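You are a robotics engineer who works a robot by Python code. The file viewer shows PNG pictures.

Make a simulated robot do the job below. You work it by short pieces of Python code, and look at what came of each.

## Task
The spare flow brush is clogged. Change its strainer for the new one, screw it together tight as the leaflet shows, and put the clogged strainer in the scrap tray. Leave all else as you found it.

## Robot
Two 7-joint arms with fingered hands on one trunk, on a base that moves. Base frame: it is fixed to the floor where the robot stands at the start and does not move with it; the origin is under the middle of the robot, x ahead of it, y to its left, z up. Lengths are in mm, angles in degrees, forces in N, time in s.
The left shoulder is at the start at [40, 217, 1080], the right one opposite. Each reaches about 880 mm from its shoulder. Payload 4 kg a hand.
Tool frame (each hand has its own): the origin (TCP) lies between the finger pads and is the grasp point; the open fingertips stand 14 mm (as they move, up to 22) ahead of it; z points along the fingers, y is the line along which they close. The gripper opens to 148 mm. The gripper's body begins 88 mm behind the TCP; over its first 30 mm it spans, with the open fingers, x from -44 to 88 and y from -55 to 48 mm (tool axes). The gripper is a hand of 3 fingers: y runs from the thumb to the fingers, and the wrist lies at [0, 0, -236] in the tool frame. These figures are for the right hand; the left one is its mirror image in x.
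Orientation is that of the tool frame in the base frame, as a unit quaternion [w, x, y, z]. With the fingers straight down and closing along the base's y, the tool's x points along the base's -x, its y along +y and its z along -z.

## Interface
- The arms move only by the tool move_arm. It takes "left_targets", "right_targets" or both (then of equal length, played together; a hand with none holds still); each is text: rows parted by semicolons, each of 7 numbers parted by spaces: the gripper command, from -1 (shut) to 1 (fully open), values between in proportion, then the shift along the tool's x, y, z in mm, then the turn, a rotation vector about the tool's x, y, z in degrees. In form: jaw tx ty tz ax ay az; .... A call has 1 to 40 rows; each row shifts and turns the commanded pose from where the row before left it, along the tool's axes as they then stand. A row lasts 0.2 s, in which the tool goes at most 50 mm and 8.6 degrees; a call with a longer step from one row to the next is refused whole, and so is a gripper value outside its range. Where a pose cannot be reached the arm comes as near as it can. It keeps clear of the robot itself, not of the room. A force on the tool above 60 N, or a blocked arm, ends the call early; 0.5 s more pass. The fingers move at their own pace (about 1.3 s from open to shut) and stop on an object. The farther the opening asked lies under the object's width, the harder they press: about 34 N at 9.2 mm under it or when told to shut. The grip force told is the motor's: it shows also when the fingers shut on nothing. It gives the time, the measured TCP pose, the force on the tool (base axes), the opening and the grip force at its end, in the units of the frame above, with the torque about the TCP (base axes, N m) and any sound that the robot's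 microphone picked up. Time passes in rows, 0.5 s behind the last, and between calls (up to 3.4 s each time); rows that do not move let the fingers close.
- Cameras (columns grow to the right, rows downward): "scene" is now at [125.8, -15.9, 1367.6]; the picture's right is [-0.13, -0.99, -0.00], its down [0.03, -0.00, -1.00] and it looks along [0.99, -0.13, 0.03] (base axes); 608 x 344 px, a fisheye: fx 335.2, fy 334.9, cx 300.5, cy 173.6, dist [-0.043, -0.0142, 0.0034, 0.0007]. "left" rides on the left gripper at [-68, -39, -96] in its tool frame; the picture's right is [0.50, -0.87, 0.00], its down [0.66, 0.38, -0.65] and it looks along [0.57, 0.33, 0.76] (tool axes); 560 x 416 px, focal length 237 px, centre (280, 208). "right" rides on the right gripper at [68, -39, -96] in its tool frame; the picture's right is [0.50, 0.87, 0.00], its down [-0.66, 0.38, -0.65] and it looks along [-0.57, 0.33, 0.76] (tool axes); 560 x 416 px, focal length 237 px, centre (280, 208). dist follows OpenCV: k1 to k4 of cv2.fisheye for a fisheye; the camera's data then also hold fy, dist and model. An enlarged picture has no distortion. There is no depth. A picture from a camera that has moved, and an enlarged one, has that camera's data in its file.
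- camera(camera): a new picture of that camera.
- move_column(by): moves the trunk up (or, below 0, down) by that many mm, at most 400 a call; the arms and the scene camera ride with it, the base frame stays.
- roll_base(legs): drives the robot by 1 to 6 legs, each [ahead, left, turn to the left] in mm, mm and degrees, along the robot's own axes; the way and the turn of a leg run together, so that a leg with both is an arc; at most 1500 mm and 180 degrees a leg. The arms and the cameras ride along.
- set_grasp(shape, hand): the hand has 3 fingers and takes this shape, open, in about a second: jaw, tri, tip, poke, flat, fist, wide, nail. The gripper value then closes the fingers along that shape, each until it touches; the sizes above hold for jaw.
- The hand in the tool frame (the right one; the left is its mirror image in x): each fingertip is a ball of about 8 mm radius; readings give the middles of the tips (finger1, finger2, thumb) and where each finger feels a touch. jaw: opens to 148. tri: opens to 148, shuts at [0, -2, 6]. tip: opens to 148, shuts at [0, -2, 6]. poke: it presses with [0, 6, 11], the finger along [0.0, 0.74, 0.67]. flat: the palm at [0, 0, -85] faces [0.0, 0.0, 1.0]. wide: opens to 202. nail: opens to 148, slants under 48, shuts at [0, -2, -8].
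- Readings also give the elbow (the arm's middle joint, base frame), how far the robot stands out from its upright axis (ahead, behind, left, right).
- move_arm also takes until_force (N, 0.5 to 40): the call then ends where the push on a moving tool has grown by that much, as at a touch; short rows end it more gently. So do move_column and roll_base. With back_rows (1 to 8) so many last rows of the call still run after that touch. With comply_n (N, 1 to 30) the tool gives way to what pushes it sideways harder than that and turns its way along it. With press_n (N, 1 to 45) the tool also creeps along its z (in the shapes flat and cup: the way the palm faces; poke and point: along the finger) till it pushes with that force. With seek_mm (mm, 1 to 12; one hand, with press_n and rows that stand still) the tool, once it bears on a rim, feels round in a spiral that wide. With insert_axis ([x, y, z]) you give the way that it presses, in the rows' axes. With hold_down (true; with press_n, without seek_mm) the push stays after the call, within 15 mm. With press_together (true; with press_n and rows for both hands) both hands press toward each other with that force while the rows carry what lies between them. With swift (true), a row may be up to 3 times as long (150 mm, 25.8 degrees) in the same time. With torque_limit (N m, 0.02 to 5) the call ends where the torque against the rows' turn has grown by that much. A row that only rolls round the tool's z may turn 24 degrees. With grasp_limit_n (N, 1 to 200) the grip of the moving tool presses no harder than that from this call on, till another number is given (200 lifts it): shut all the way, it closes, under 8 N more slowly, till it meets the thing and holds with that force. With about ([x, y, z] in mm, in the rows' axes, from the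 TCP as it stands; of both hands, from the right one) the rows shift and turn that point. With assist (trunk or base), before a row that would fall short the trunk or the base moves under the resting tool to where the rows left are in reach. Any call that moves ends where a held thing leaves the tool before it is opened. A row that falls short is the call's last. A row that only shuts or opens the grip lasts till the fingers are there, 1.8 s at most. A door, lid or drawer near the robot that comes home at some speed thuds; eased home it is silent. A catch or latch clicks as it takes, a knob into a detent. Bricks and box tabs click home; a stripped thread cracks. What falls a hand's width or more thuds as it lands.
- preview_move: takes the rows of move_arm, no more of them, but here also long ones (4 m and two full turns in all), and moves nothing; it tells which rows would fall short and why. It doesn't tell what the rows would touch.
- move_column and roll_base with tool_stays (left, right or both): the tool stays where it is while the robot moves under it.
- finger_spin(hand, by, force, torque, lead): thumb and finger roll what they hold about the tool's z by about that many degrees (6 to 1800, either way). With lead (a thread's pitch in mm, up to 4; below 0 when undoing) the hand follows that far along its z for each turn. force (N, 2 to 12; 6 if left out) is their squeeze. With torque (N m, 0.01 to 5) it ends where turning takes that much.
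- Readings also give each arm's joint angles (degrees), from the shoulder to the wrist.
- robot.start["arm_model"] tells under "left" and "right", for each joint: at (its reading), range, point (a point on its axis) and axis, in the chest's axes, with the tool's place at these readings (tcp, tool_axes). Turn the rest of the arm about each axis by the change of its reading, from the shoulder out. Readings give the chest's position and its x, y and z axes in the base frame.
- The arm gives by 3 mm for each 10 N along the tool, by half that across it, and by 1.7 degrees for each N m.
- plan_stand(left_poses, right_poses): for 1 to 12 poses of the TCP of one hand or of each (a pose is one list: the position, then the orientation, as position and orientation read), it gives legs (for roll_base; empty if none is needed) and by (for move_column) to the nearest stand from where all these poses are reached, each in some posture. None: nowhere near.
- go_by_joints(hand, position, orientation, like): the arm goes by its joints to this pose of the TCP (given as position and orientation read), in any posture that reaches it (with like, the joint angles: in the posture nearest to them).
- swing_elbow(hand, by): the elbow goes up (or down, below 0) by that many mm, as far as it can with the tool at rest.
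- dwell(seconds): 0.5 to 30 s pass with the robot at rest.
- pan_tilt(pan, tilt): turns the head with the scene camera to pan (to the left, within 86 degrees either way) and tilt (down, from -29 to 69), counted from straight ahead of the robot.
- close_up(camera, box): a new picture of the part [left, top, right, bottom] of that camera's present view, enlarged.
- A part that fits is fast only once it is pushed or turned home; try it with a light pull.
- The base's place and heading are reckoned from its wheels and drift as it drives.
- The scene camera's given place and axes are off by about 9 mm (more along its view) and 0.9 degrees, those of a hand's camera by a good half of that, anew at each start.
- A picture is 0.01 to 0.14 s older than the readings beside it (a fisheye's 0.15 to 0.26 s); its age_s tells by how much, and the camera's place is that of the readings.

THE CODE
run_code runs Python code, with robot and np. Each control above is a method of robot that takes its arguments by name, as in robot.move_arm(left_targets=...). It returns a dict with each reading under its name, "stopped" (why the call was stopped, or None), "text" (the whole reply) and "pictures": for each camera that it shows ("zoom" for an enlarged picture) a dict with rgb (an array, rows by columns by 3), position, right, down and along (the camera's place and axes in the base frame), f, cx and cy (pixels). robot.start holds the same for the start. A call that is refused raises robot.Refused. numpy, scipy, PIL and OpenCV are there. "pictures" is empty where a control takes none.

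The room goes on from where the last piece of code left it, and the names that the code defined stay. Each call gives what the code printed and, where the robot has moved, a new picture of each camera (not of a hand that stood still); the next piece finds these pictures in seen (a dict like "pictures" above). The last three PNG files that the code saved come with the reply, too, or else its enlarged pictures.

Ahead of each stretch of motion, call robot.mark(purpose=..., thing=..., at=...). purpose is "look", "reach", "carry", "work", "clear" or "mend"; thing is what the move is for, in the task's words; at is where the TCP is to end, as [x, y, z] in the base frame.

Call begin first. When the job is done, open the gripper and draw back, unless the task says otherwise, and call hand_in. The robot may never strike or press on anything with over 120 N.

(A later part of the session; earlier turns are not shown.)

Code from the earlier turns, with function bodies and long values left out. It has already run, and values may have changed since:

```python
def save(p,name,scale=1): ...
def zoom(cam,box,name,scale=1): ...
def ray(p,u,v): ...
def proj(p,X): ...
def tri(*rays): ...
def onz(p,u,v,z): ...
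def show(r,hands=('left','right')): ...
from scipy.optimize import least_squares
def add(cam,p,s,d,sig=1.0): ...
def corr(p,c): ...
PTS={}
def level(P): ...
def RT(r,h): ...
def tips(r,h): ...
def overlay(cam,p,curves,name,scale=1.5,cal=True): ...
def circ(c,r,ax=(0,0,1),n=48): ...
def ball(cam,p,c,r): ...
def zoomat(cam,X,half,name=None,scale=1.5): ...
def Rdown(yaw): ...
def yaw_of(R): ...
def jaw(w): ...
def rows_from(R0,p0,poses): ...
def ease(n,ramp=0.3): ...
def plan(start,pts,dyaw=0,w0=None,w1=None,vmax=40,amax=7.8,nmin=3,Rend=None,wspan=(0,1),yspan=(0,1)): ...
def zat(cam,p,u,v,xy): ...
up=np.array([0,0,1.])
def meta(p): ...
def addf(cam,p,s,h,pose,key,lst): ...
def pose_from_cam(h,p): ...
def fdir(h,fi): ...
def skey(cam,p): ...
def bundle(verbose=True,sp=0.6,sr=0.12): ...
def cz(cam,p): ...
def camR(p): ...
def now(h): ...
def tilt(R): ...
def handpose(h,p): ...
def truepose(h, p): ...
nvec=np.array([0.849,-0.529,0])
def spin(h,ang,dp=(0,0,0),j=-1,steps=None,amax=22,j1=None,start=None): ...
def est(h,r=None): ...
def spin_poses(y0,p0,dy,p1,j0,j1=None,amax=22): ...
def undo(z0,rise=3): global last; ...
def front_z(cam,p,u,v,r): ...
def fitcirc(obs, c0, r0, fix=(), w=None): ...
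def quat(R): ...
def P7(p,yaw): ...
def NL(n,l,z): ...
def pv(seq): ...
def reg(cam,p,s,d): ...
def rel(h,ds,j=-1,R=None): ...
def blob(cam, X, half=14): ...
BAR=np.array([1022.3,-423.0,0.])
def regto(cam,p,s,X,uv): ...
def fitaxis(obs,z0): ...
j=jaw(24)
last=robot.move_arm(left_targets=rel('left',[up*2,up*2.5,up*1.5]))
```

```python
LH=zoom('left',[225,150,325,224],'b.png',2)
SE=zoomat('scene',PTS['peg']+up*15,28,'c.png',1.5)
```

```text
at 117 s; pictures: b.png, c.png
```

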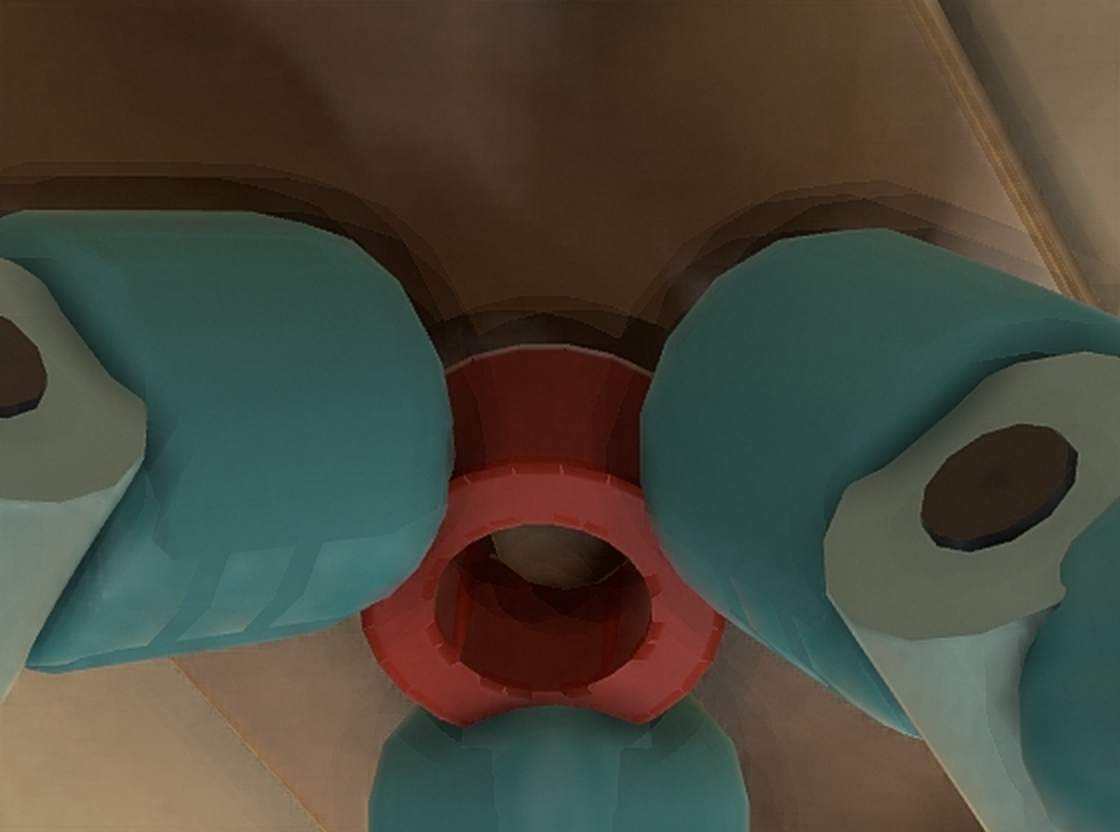

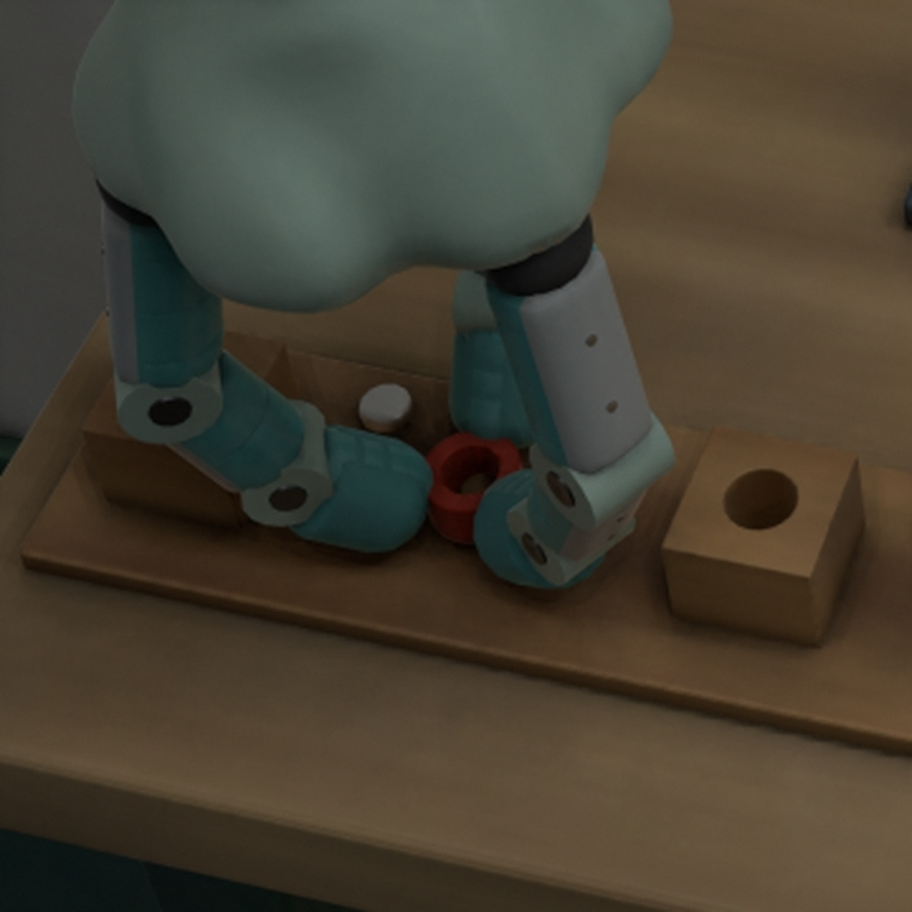

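```python
sl=est('left');p=sl[1]
pl=plan(sl,[p+up*20,p+up*55,[982,-300,1000],[1005,-375,1034],[1022.3,-422.8,1023]],dyaw=80-yaw_of(sl[0]),w0=0,w1=0,vmax=28,yspan=(0.25,0.95))
print(len(pl),np.round([a[1] for a in pl[-4:]]))
last=robot.move_arm(left_targets=rows_from(*sl,pl));show(last,['left'])
```

```text
13 [[1007. -381. 1034.]
 [1014. -401. 1031.]
 [1020. -416. 1026.]
 [1022. -423. 1023.]]
t 119.9 stopped None
left pos [1022.1 -423.  1023.5] q [0.001, -0.643, 0.766, -0.002] F [-0.1, 0.2, 0.4] T [-0.01, -0.01, 0.0] w 15.0 g 5.9
   j [104.5, 5.9, -101.0, 56.2, -108.3, 109.5, 23.3] elbow [889.4, -171.5, 1249.4] tips [[-13.3, 7.8, 5.0], [13.1, 8.3, 4.8], [0.4, -14.4, 5.0]]
   left_touch: [[-6.2, 5.8, 5.1], [7.3, 5.1, 5.1], [1.5, -7.7, 4.7]]
   left joints allow a turn about the tool's z of: [190.0, -170.0]
   robot x, y, heading: [441.9, -248.6, -19.7]
   chest position: [445.7, -252.8, 1164.3]
at 120 s; pictures: scene, left
```

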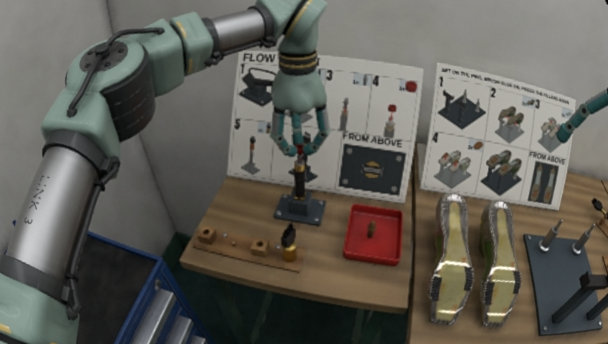

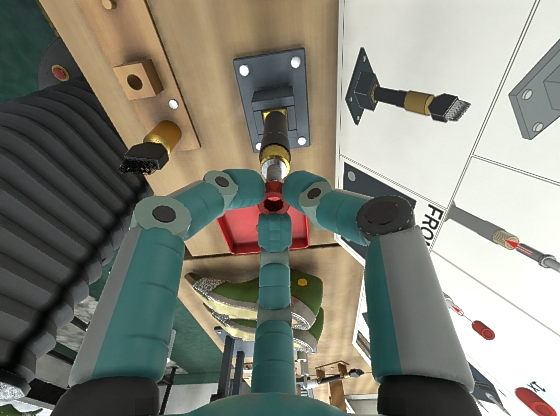

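```python
print(est('left')[1])
SE=zoomat('scene',BAR+up*1000,28,'a.png',1.5)
LH=zoom('left',[225,148,325,222],'b.png',2)
RH=zoomat('right',BAR+up*1005,25,'c.png',2)
```

```text
[1022.4  -422.78 1023.1 ]
at 120 s; pictures: a.png, b.png, c.png
```

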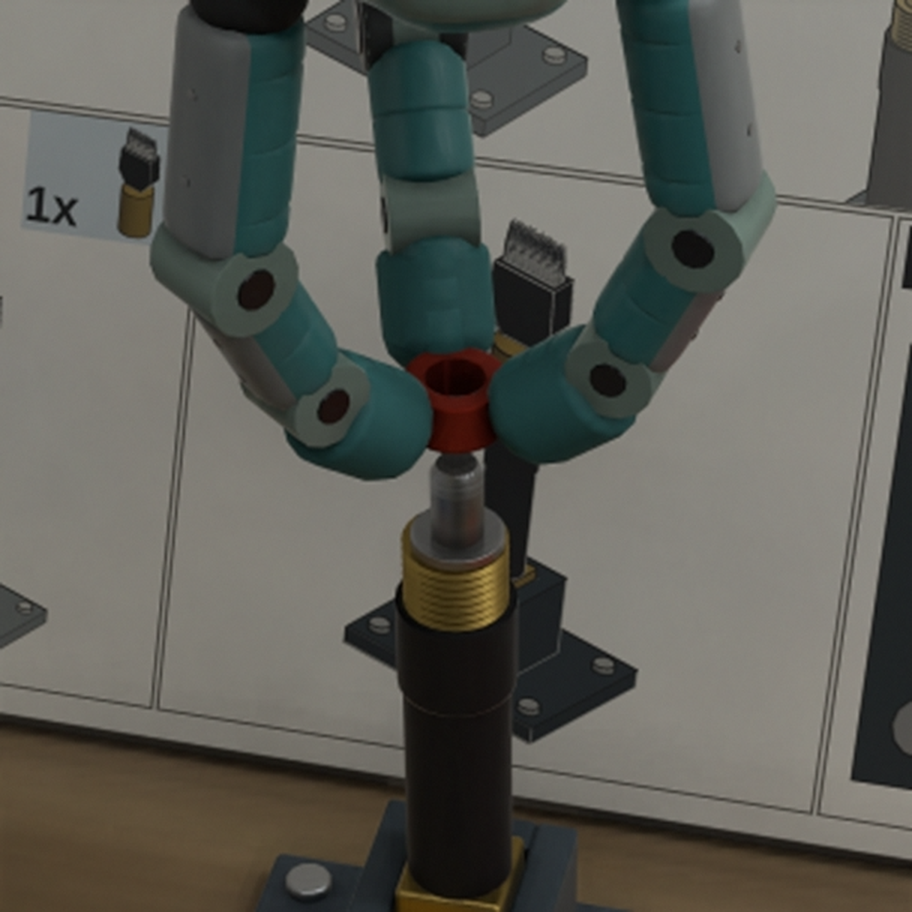

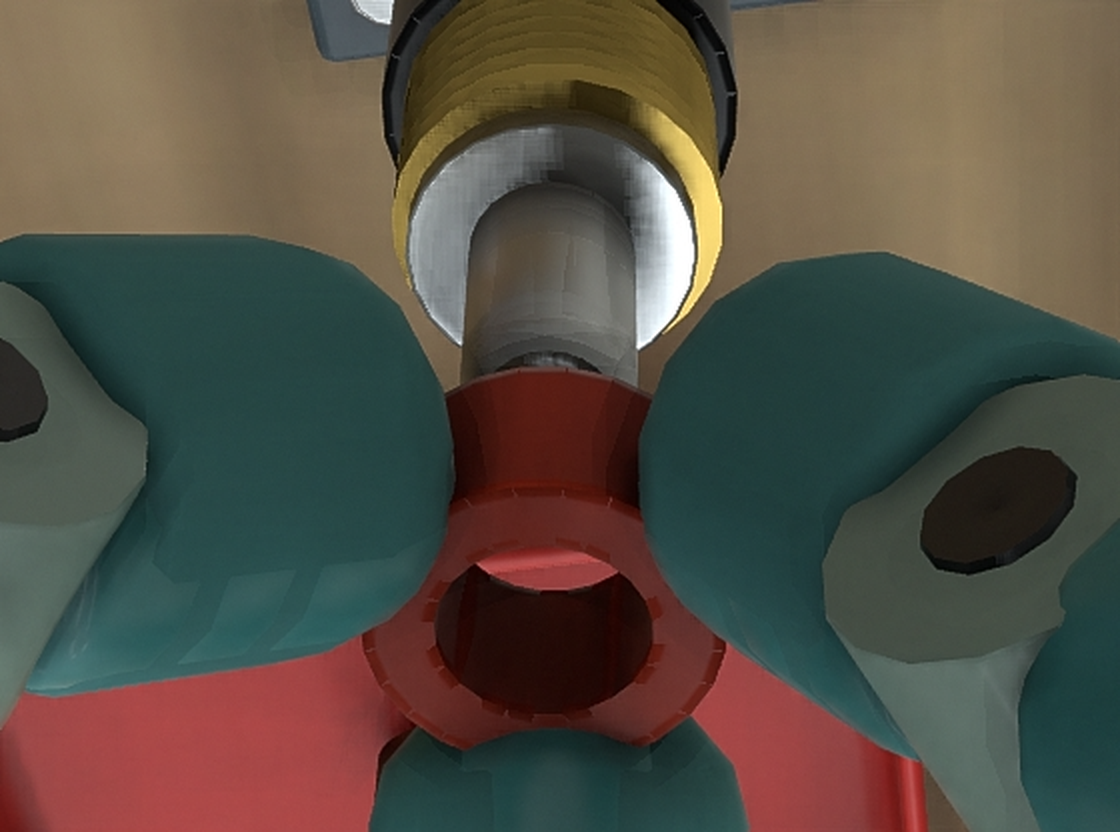

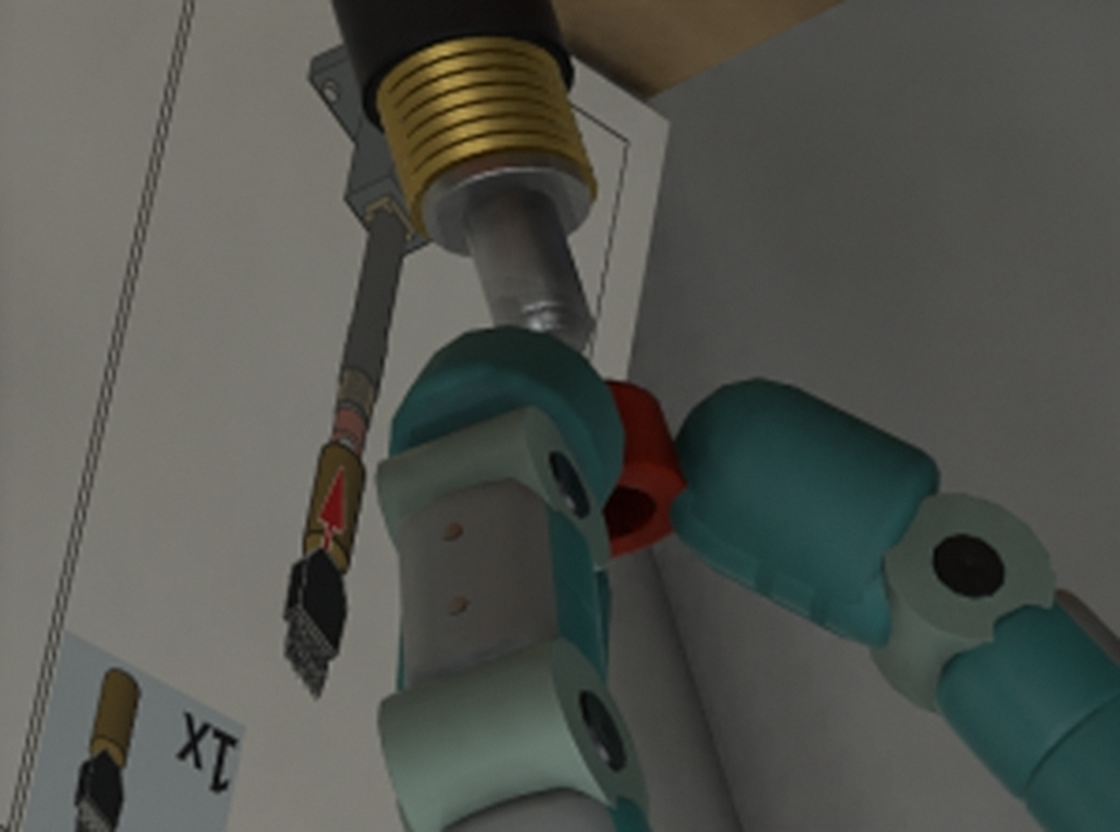

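```python
t0=est('left')[1]
last=robot.move_arm(left_targets=rel('left',[-up*a for a in (2,3,3,3,3.5,3.5,3,2,1.5)]),until_force=1.8);show(last,['left'])
print(est('left')[1]-t0)
```

```text
t 122.8 stopped None
left pos [1021.9 -422.7  999.1] q [0.002, -0.643, 0.766, -0.002] F [0.4, 0.0, 0.8] T [-0.03, -0.03, 0.0] w 14.8 g 5.7
   j [102.2, 6.6, -100.8, 58.2, -109.1, 106.8, 25.9] elbow [894.1, -167.5, 1234.1] tips [[-13.5, 7.2, 4.4], [12.9, 6.9, 4.4], [0.4, -14.4, 5.0]]
   left_touch: [[-6.9, 6.1, 5.6], [7.8, 5.0, 4.7], [1.6, -7.9, 5.8]]
   left joints allow a turn about the tool's z of: [190.0, -150.0]
   robot x, y, heading: [441.9, -248.6, -19.7]
   chest position: [445.7, -252.7, 1164.3]
[ -1.37  -0.01 -23.66]
at 123 s; pictures: scene, left
```

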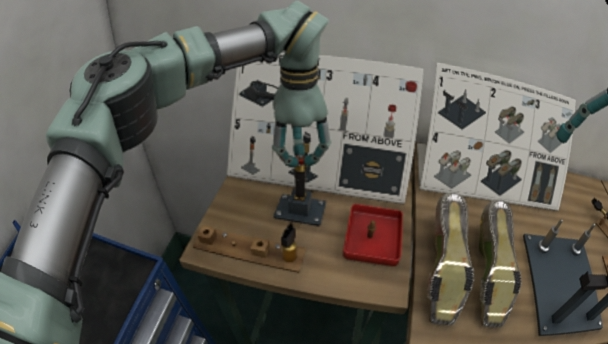

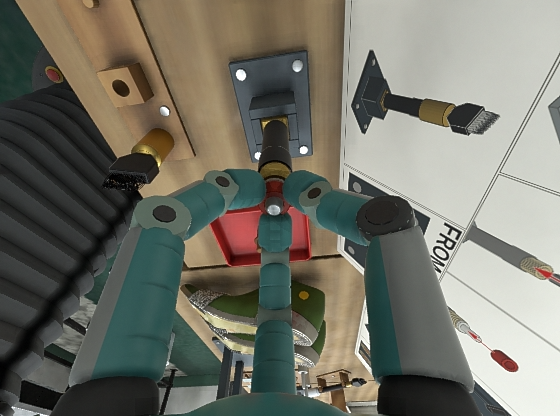

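```python
print(est('left')[1])
SE=zoomat('scene',BAR+up*1000,28,'a.png',1.5)
LH=zoom('left',[225,155,325,229],'b.png',2)
```

```text
[1021.03 -422.79  999.44]
at 123 s; pictures: a.png, b.png
```

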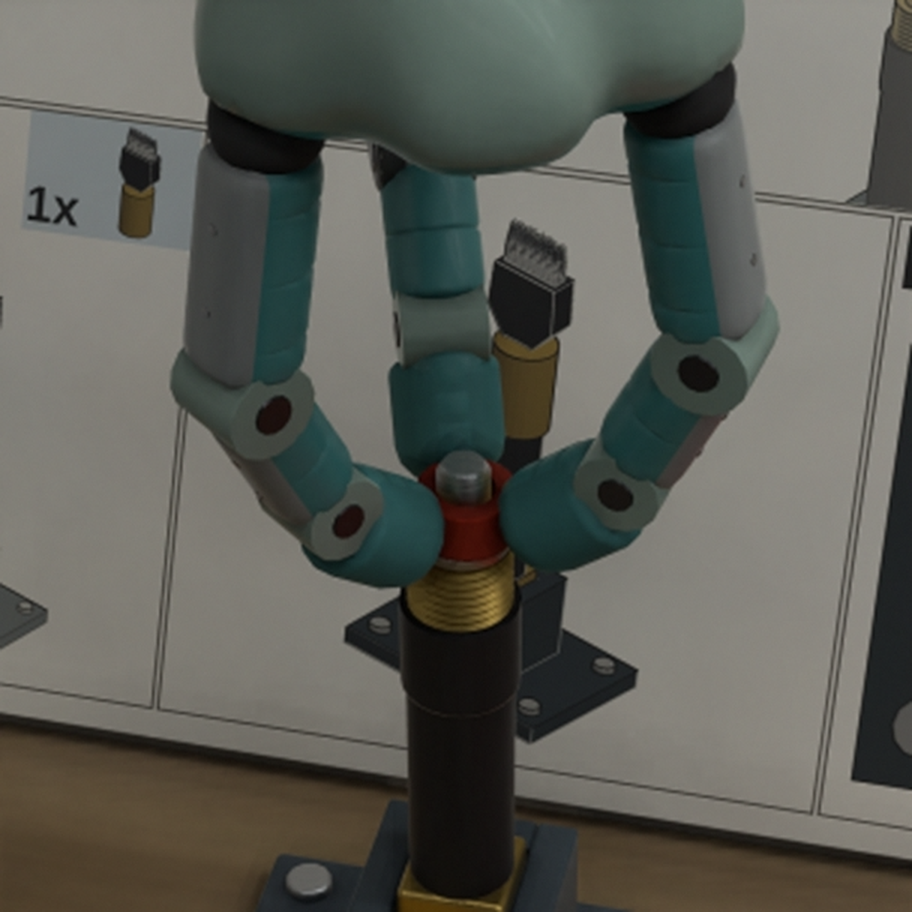

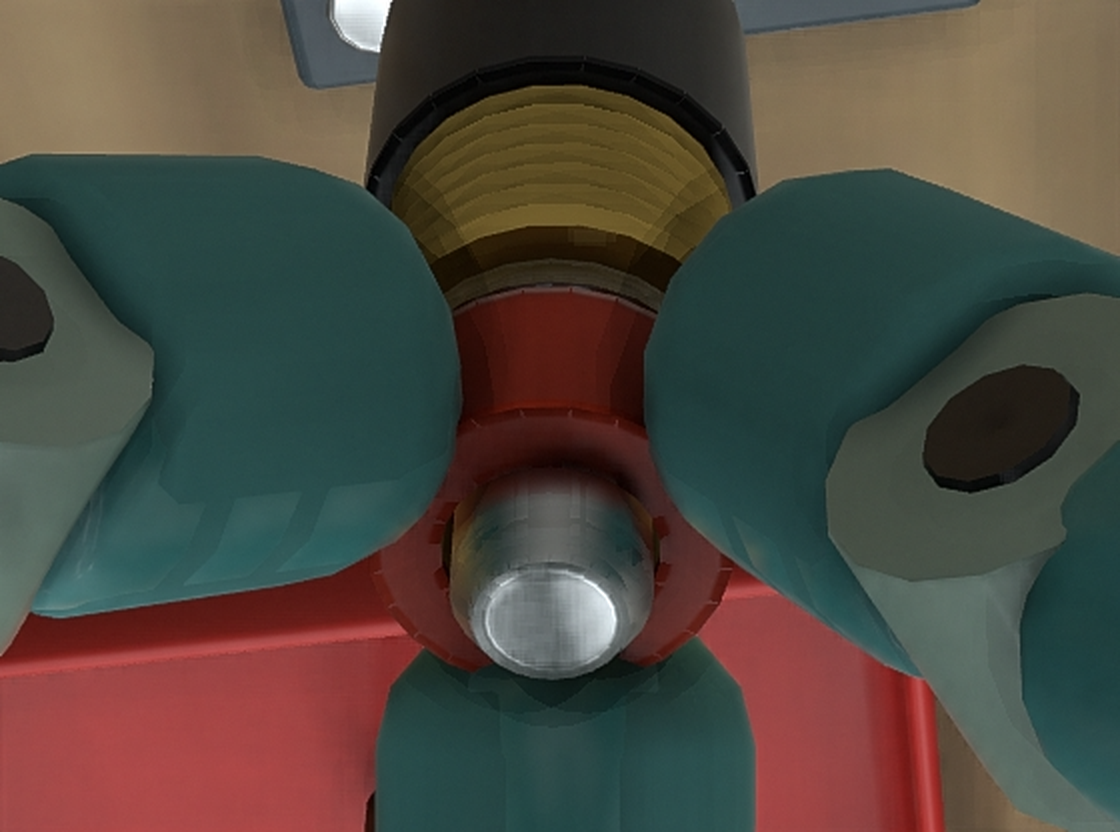

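```python
last=robot.move_arm(left_targets=rel('left',[[0,0,0]],j=[jaw(32)]))
robot.mark(purpose="reach", thing="the brush head", at=[910.6,-364.5,879])
sl=est('left');p=sl[1]
HP=np.array([910.6,-364.6,0])
pl=plan(sl,[p+up*16,p+up*30-nvec*6,[960,-392,1022],[917,-368,995],HP+up*965,HP+up*930,HP+up*880],dyaw=112-yaw_of(sl[0]),w0=32,w1=54,vmax=32,yspan=(0.1,0.6),wspan=(0.05,0.45))
pl=[(R_,q,(j if q[2]>915 else jaw(54-(915-q[2])/35*14))) for R_,q,j in pl]
print(len(pl),np.round([np.r_[a[1],(a[2]+1)*74] for a in pl]))
last=robot.move_arm(left_targets=rows_from(*sl,pl));show(last,['left'])
```

```text
12 [[1021. -423. 1008.   32.]
 [1018. -421. 1027.   35.]
 [1002. -412. 1028.   40.]
 [ 975. -399. 1025.   45.]
 [ 950. -386. 1019.   51.]
 [ 926. -373. 1006.   54.]
 [ 914. -366.  987.   54.]
 [ 911. -365.  958.   54.]
 [ 911. -365.  931.   54.]
 [ 911. -365.  906.   51.]
 [ 911. -365.  888.   43.]
 [ 911. -365.  880.   40.]]
t 126.9 stopped None
left pos [ 910.5 -363.9  879.9] q [0.003, 0.829, -0.559, -0.001] F [0.1, 0.4, -0.4] T [0.0, 0.0, -0.01] w 38.7 g 0.1
   j [89.1, 20.3, -97.5, 98.7, -122.2, 98.7, 89.9] elbow [915.4, -83.7, 1153.0] tips [[-24.2, 13.5, 6.4], [23.0, 13.9, 6.4], [-0.7, -27.4, 5.7]]
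   left joints allow a turn about the tool's z of: [270.0, -110.0]
   robot x, y, heading: [441.9, -248.6, -19.7]
   chest position: [445.5, -252.3, 1164.3]
at 127 s; pictures: scene, left
```

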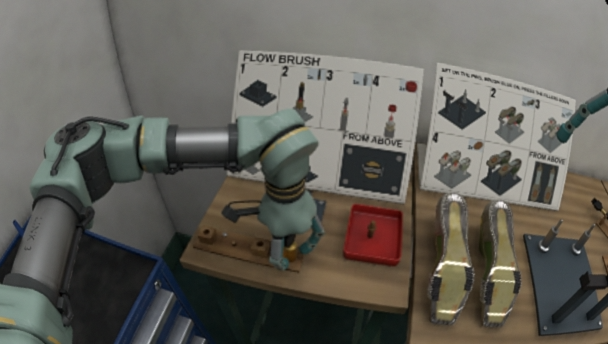

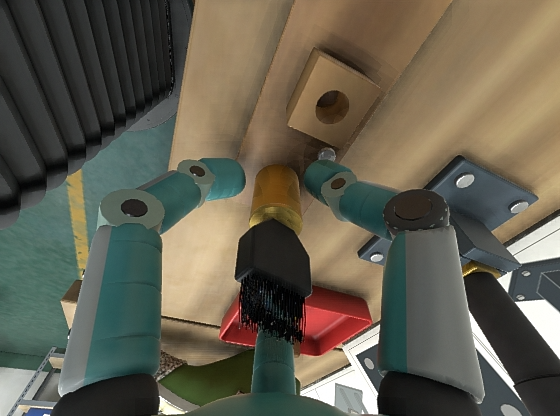

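```python
print(est('left')[1])
SE=zoomat('scene',PTS['PEG']+up*20,28,'a.png',1.5)
RN=zoomat('right',BAR+up*990,25,'c.png',2)
LH=zoom('left',[205,150,345,254],'b.png',2)
R,t=handpose('left',LH)
overlay('left',LH,[circ(t+R@np.array([0,0,t[2]-855.5]),13.4),circ(t+R@np.array([0,0,t[2]-855.5-35]),13.4)],'b.png',2)
```

```text
[ 910.25 -363.92  879.72]
at 127 s; pictures: a.png, c.png, b.png
```

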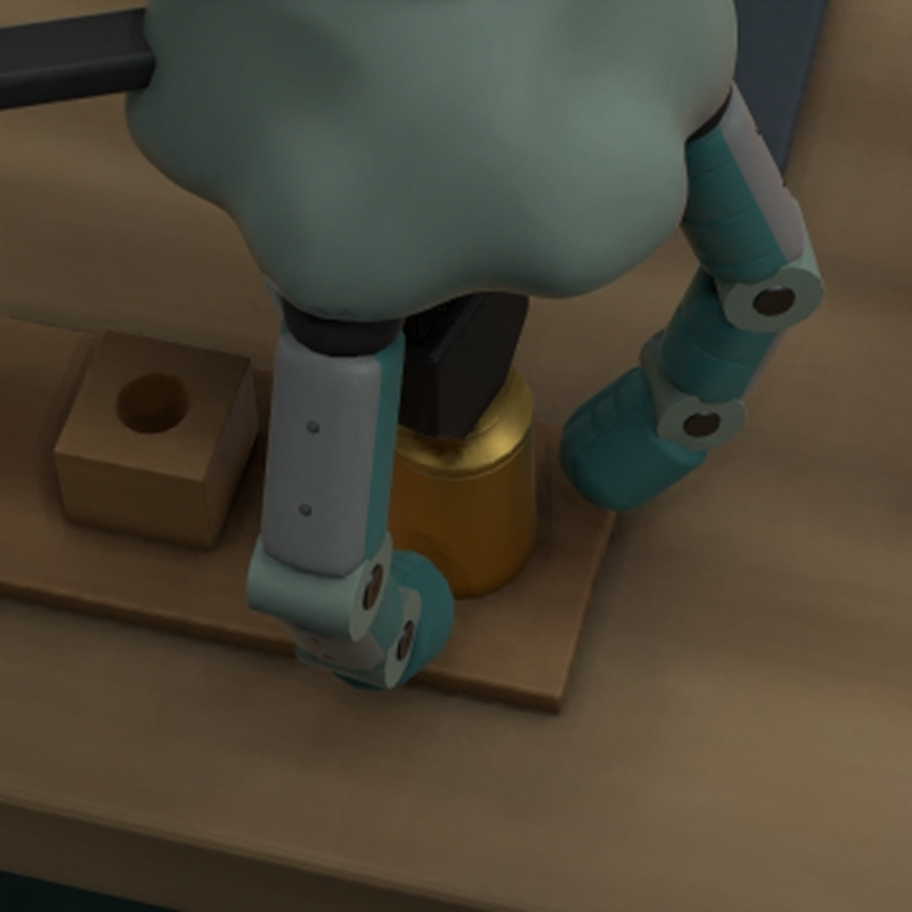

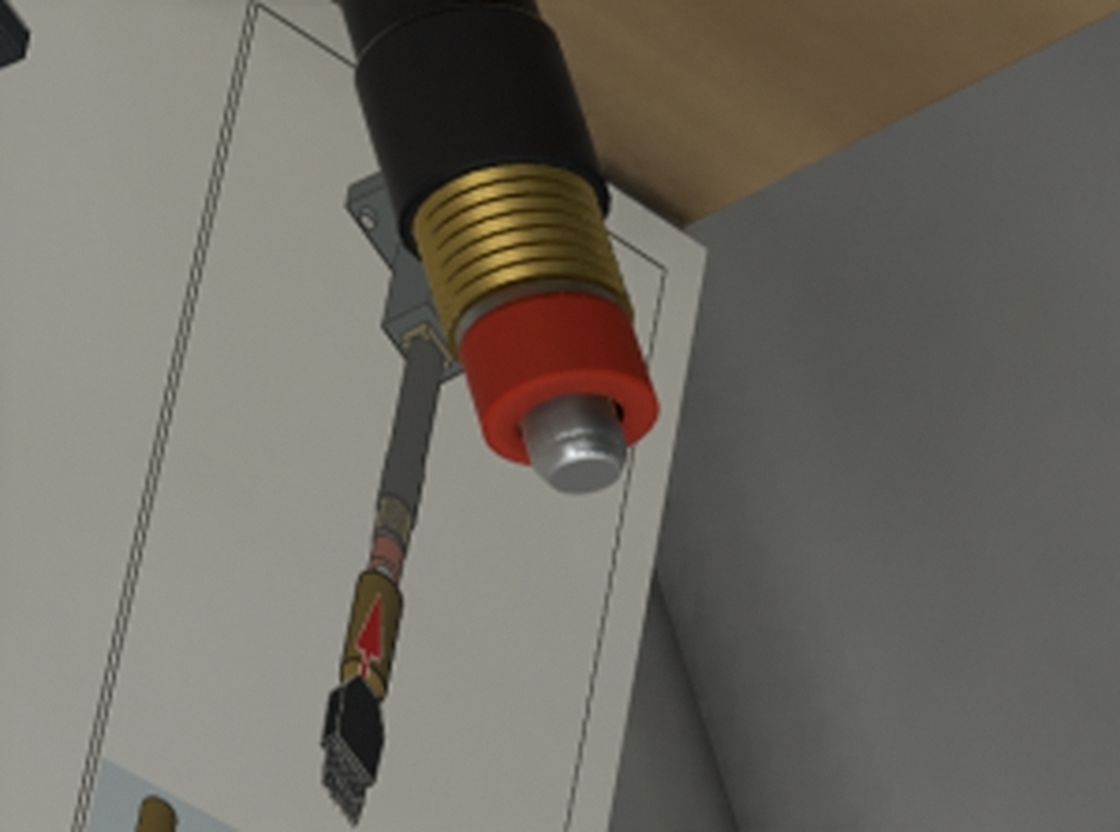

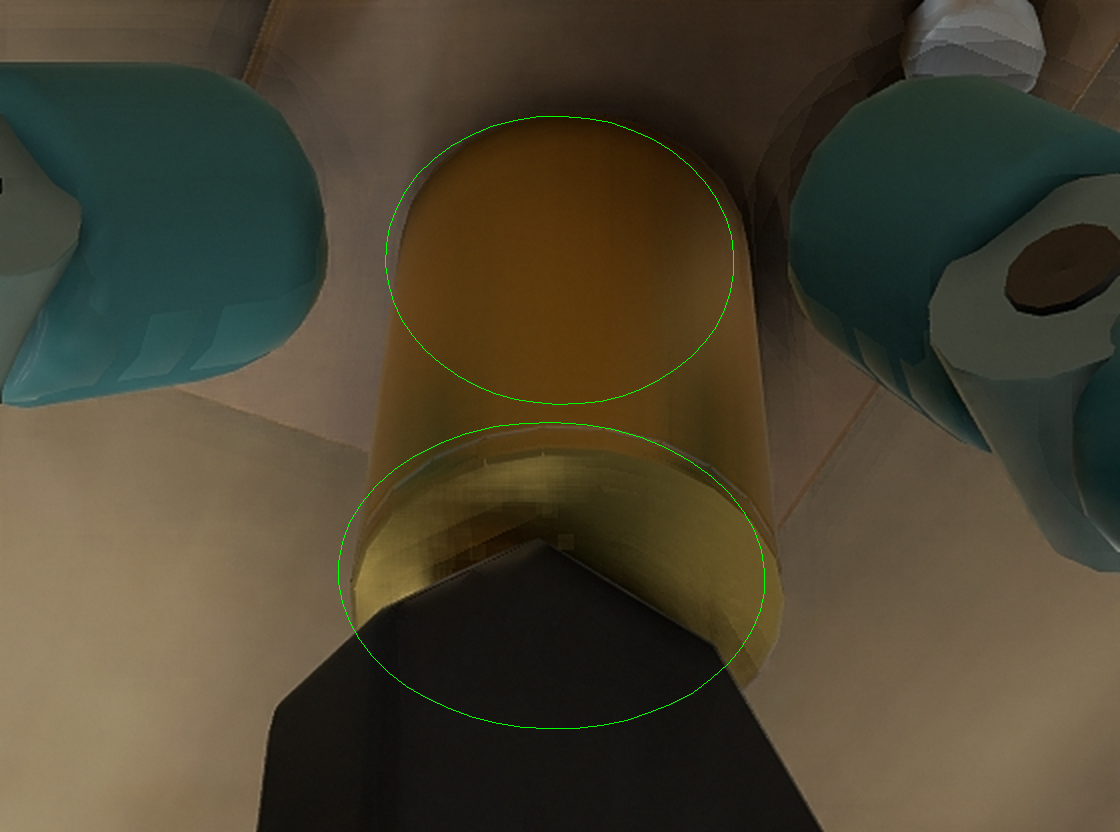

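```python
last=robot.move_arm(left_targets='%.4f 0.1 -1.6 0 0 0 0; -1 0 0 0 0 0 0; -1 0 0 0 0 0 0; -1 0 0 0 0 0 0'%jaw(33),grasp_limit_n=12);show(last,['left'])
print(est('left')[1])
```

```text
t 128.6 stopped None
left pos [ 911.9 -364.   879.8] q [0.003, 0.829, -0.559, -0.001] F [-0.3, 1.0, -0.3] T [0.02, 0.0, -0.03] w 23.0 g 11.8
   j [89.1, 20.4, -97.5, 98.4, -122.1, 98.6, 89.5] elbow [914.3, -83.6, 1156.4] tips [[-16.7, 9.9, 4.8], [16.0, 8.8, 4.7], [-0.8, -17.1, 5.1]]
   left_mean force: [-0.28, -0.21, -0.03]
   left_touch: [[-12.6, 6.1, 4.9], [11.1, 6.6, 4.4], [0.0, -12.7, 5.3]]
   right_mean force: [0.04, 0.01, 0.47]
   left joints allow a turn about the tool's z of: [270.0, -110.0]
   robot x, y, heading: [441.9, -248.6, -19.7]
   chest position: [445.5, -252.3, 1164.3]
[ 911.37 -363.9   879.57]
at 129 s; pictures: scene, left
```

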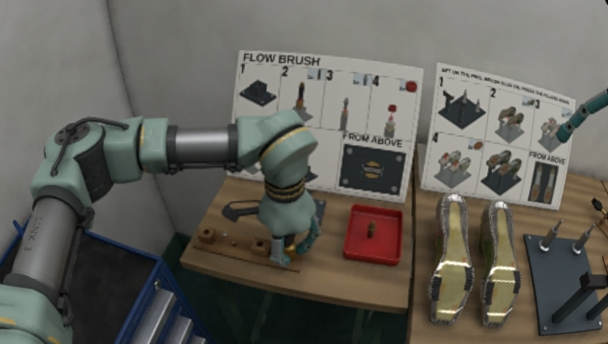

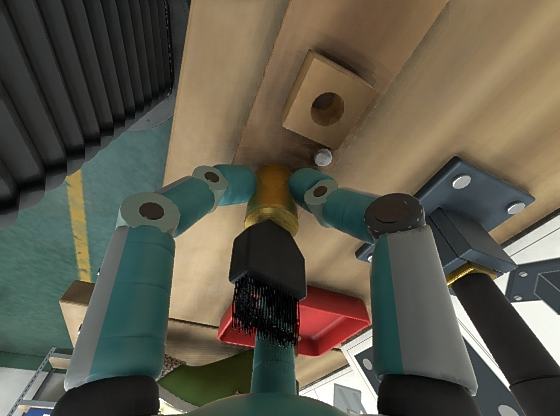

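```python
LH=zoom('left',[205,150,345,254],'b.png',2)
R,t=handpose('left',LH)
overlay('left',LH,[circ(t+R@np.array([0,0,t[2]-855.5]),13.4),circ(t+R@np.array([0,0,t[2]-855.5-35]),13.4)],'b.png',2)
```

```text
at 129 s; pictures: b.png
```

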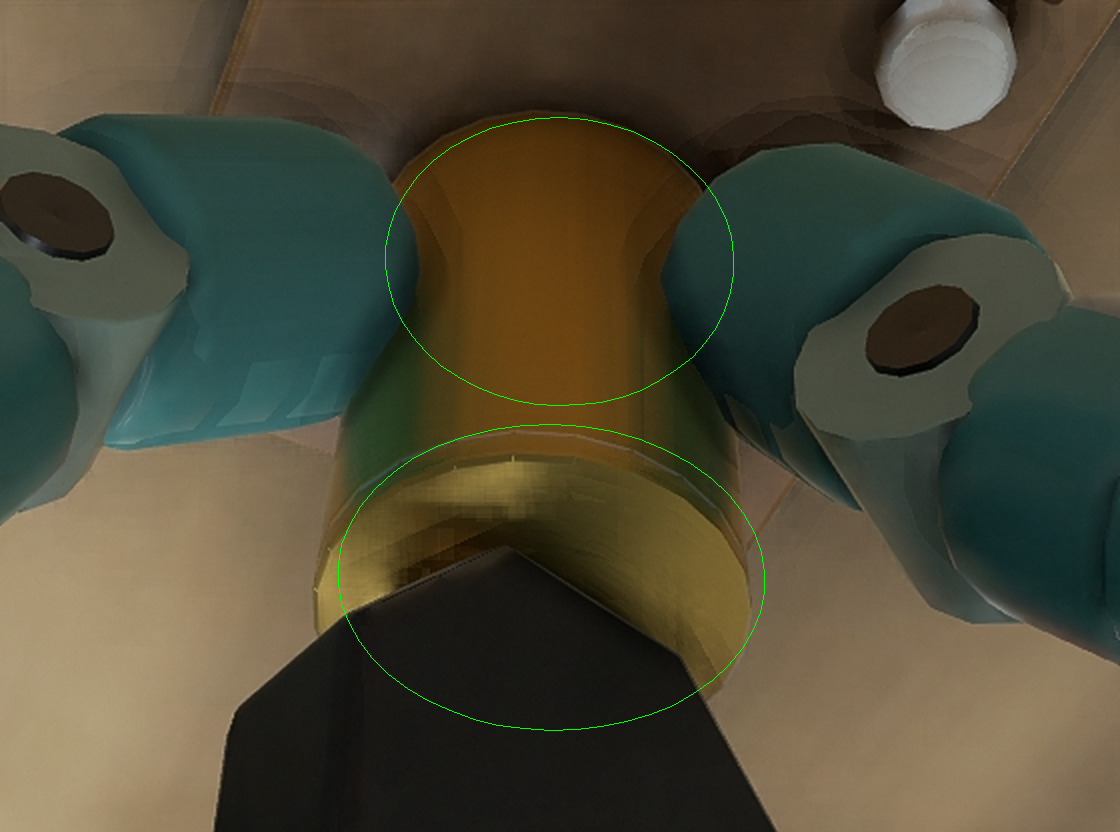

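```python
robot.mark(purpose="carry", thing="the brush head, onto the barrel", at=[1021,-422.8,998])
sl=est('left');p=sl[1]
off=Rdown(215)@np.array([-0.5,1.1,0]);goal=np.array([1021.2,-423.2,1031])-off;print(goal)
pl=[(sl[0],p+up*a,-1) for a in (3,10)]
pl+=plan((sl[0],p+up*10),[p+up*50,[930,-374,1005],[985,-404,1046],goal],dyaw=215-yaw_of(sl[0]),w0=0,w1=0,vmax=30,yspan=(0.04,1),amax=8.3)[1:]
print(len(pl),np.round([a[1] for a in pl[-5:]]))
rows=rows_from(*sl,pl);print(robot.preview_move(left_targets=rows)['text'].split('\n')[0])
last=robot.move_arm(left_targets=rows);show(last,['left'])
```

```text
[1020.98 -422.01 1031.  ]
17 [[ 983. -403. 1046.]
 [ 997. -410. 1044.]
 [1008. -416. 1039.]
 [1017. -420. 1034.]
 [1021. -422. 1031.]]
every row is in reach
t 132.5 stopped None
left pos [1025.1 -421.5 1032. ] q [-0.001, 0.953, 0.303, 0.001] F [0.8, 0.1, -1.0] T [0.0, 0.02, -0.02] w 22.8 g 12.1
   j [100.3, 5.9, -89.0, 54.9, -124.2, 120.4, 153.1] elbow [893.6, -173.6, 1231.6] tips [[-16.7, 9.9, 4.8], [15.1, 9.7, 6.1], [-0.8, -17.1, 5.1]]
   left_touch: [[-12.9, 7.2, 4.9], [10.5, 7.1, 5.0], [0.0, -11.0, 5.7]]
   left joints allow a turn about the tool's z of: [330.0, -30.0]
   robot x, y, heading: [441.9, -248.6, -19.7]
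   chest position: [445.8, -252.8, 1164.3]
at 133 s; pictures: scene, left
```

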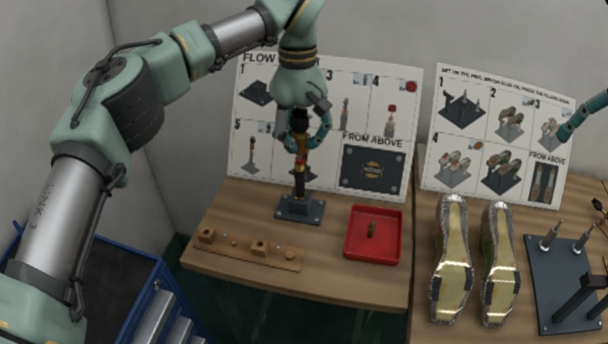

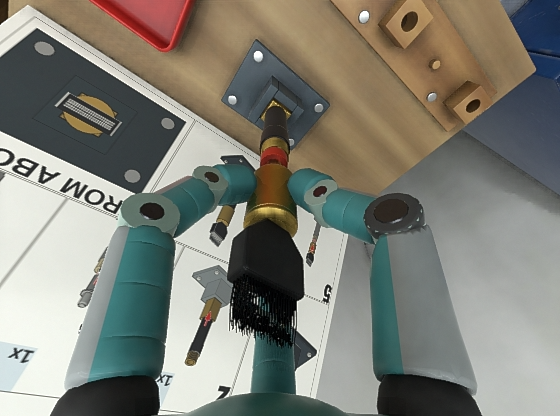

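```python
print(est('left')[1],tilt(est('left')[0]))
SE=zoomat('scene',BAR+up*1000,28,'a.png',1.5)
LH=zoom('left',[215,135,335,224],'b.png',2)
RH=zoomat('right',BAR+up*1005,25,'c.png',2)
```

```text
[1023.99 -421.59 1032.04] [0.1  0.16]
at 133 s; pictures: a.png, b.png, c.png
```

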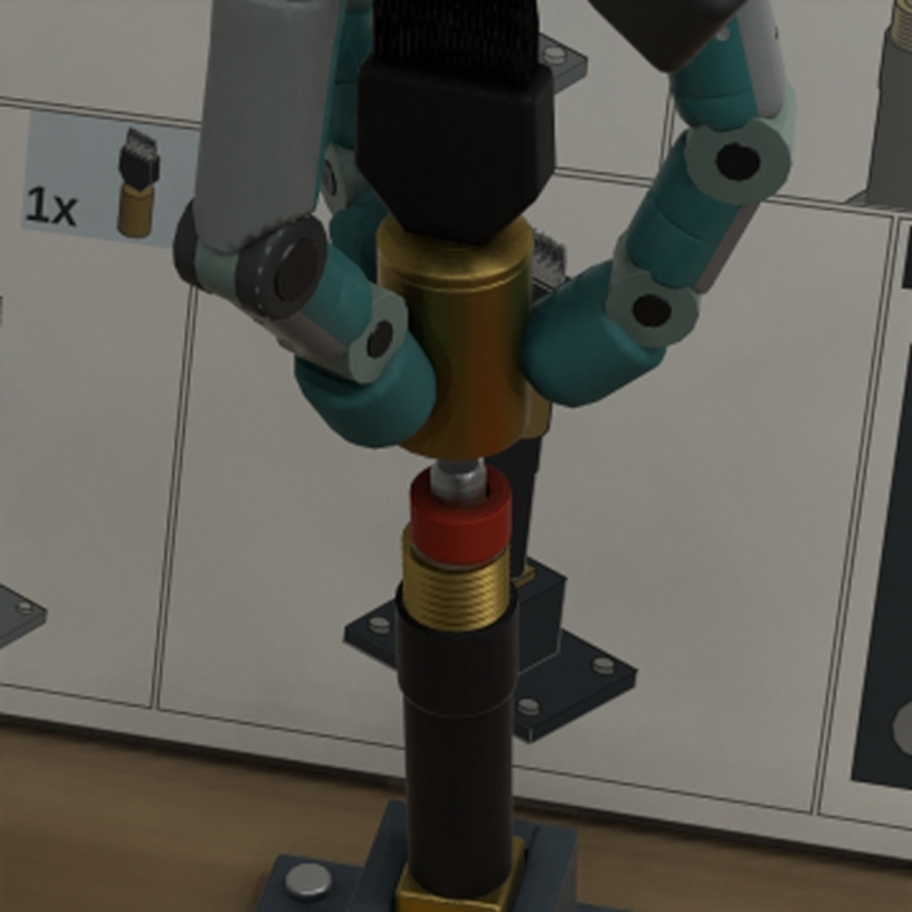

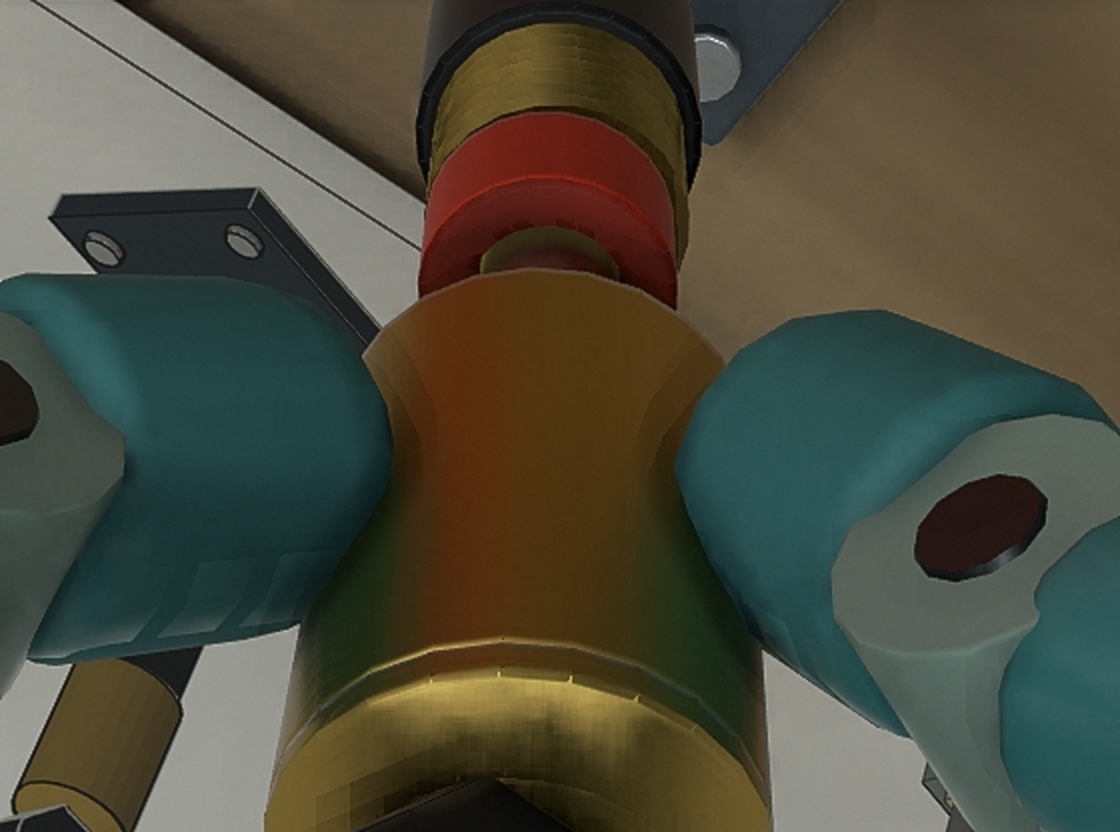

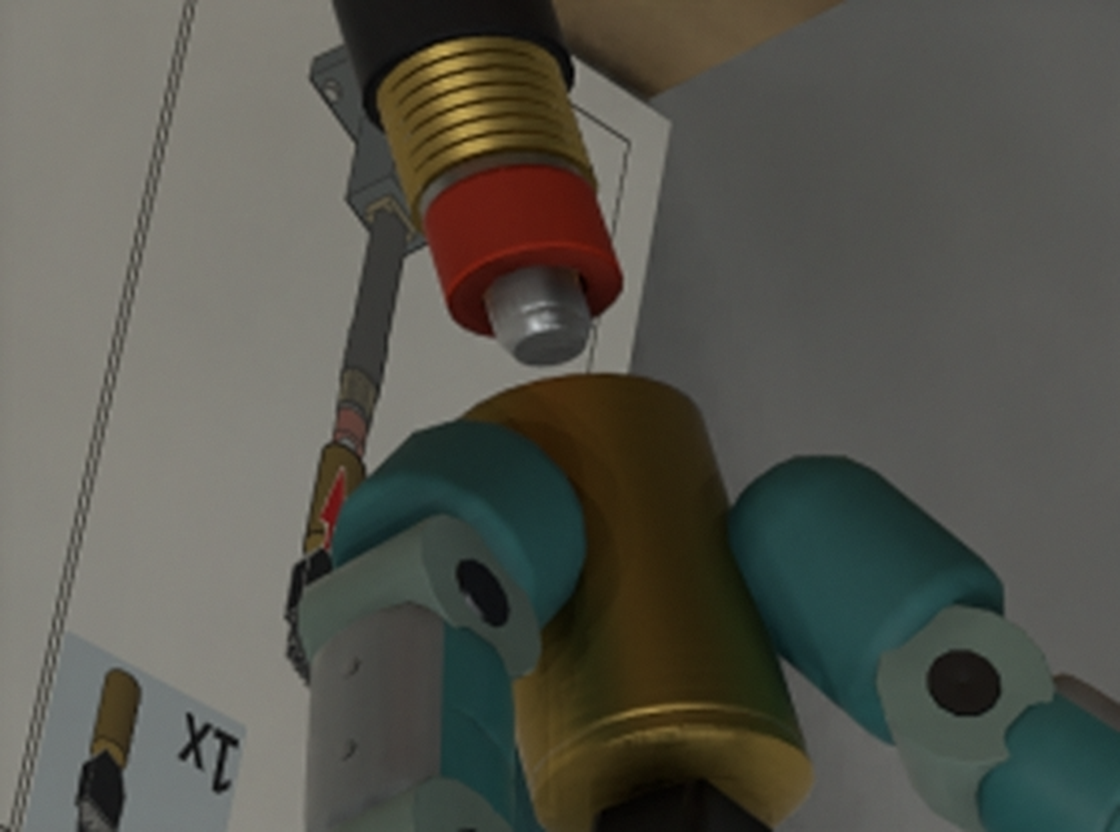

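```python
ringobs={'scene':(SE,1.5,[(411,490),(512,492),(461,518),(430,512),(495,512)]),'left':(LH,2,[(420,290),(677,290),(548,176),(460,208),(640,210)]),'right':(RH,2,[(448,299),(623,277),(530,244),(480,260),(595,252),(475,331)])}
RT0=np.array([1021.0,-423.3,993.5])
def regcirc(cam,p,s,pts,c,r):
    def res(m):
        p2=dict(p);p2['cx']=p['cx']+m[0];p2['cy']=p['cy']+m[1];q=cz(cam,p2)
        return [np.linalg.norm(onz(q,u/s,v/s,c[2])[:2]-c[:2])-r for u,v in pts]
    sol=least_squares(res,[0,0]);m=sol.x;print(cam,'shift',m*s,np.round(sol.fun,2));p2=dict(p);p2['cx']=p['cx']+m[0];p2['cy']=p['cy']+m[1];return p2
Z={c:regcirc(c,p,s,pts,RT0,9.05) for c,(p,s,pts) in ringobs.items()}
sobs=[('scene',Z['scene'],1.5,[(410,448),(435,457),(458,459),(490,454),(515,441)]),('left',Z['left'],2,[(362,356),(420,298),(470,277),(530,269),(590,273),(675,311),(724,362)]),('right',Z['right'],2,[(465,416),(520,387),(570,375),(630,375),(670,384),(697,406)])]
x,e=fitcirc(sobs,RT0+up*14,13.4);print('sleeve',x,e,'to ring',RT0[:2]-x[:2])
x2,e=fitcirc(sobs,RT0+up*14,13.4,fix=(3,));print('sleeve r fixed',x2,e,'to ring',RT0[:2]-x2[:2])
th_,e=fitcirc([('scene',Z['scene'],1.5,[(403,595),(510,597),(456,629),(425,621),(490,621)]),('left',Z['left'],2,[(560,24),(480,47),(640,52)]),('right',Z['right'],2,[(380,88),(420,54),(480,38),(540,48),(560,68)])],RT0-up*26,9.8);print('thread foot',th_,e,'vs ring',th_[:2]-RT0[:2])
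c,tl,e=fitaxis([('scene',Z['scene'],1.5,[(455,262),(457,420)]),('left',Z['left'],2,[(519,825),(543,360)]),('right',Z['right'],2,[(667,768),(580,425)])],x[2]);print(c,tl,e)
```

```text
scene shift [ 2.   -1.81] [ 0.24  0.11 -0.24  0.04  0.24]
left shift [  8.57 -14.45] [ 0.01 -0.07  0.05 -0.09  0.03]
right shift [  0.94 -20.86] [-0.16  0.26  0.21  0.15 -0.31  0.15]
sleeve [1022.52 -423.07 1009.78   13.21] 0.64 to ring [-1.52 -0.23]
sleeve r fixed [1022.72 -423.06 1009.81   13.4 ] 0.67 to ring [-1.72 -0.24]
thread foot [1022.39 -422.44  967.8     9.95] 0.62 vs ring [1.39 0.86]
[1021.28 -423.05] [ 4.13 -0.71] [-0.13 -0.46  0.29  0.6  -0.08 -0.3 ]
at 133 s; pictures: none, as the robot has not moved
```

```python
last=robot.move_arm(left_targets=rel('left',[[-0.3,0,-3],[0,0,-5],[0,0,-4]]),until_force=2);show(last,['left'])
```

```text
t 133.7 stopped None
left pos [1022.4 -421.2 1020.7] q [-0.001, 0.953, 0.303, 0.002] F [-0.5, -0.1, -1.8] T [0.0, 0.0, -0.01] w 22.8 g 11.9
   j [99.1, 6.4, -88.7, 56.3, -124.6, 119.3, 154.6] elbow [894.6, -170.3, 1223.1] tips [[-16.7, 9.9, 4.8], [15.1, 9.7, 6.1], [-0.8, -17.1, 5.1]]
   left_touch: [[-12.7, 7.0, 4.9], [11.1, 6.9, 4.6], [-0.1, -11.2, 5.5]]
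   left joints allow a turn about the tool's z of: [330.0, -20.0]
   robot x, y, heading: [441.9, -248.6, -19.7]
   chest position: [445.8, -252.7, 1164.3]
at 134 s; pictures: scene, left
```

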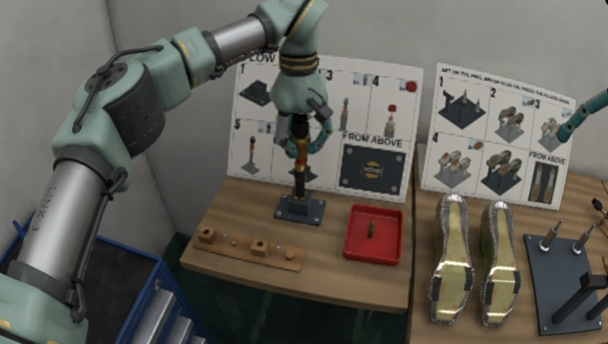

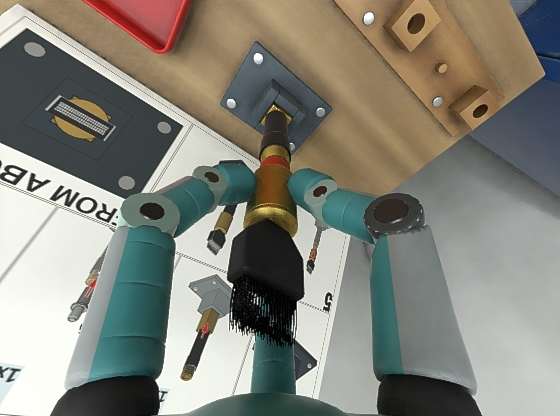

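```python
print(est('left')[1],tilt(est('left')[0]))
SE=zoomat('scene',BAR+up*1000,28,'a.png',1.5)
LH=zoom('left',[215,135,335,224],'b.png',2)
RH=zoomat('right',BAR+up*1005,25,'c.png',2)
```

```text
[1022.44 -421.46 1020.49] [0.18 0.16]
at 134 s; pictures: a.png, b.png, c.png
```

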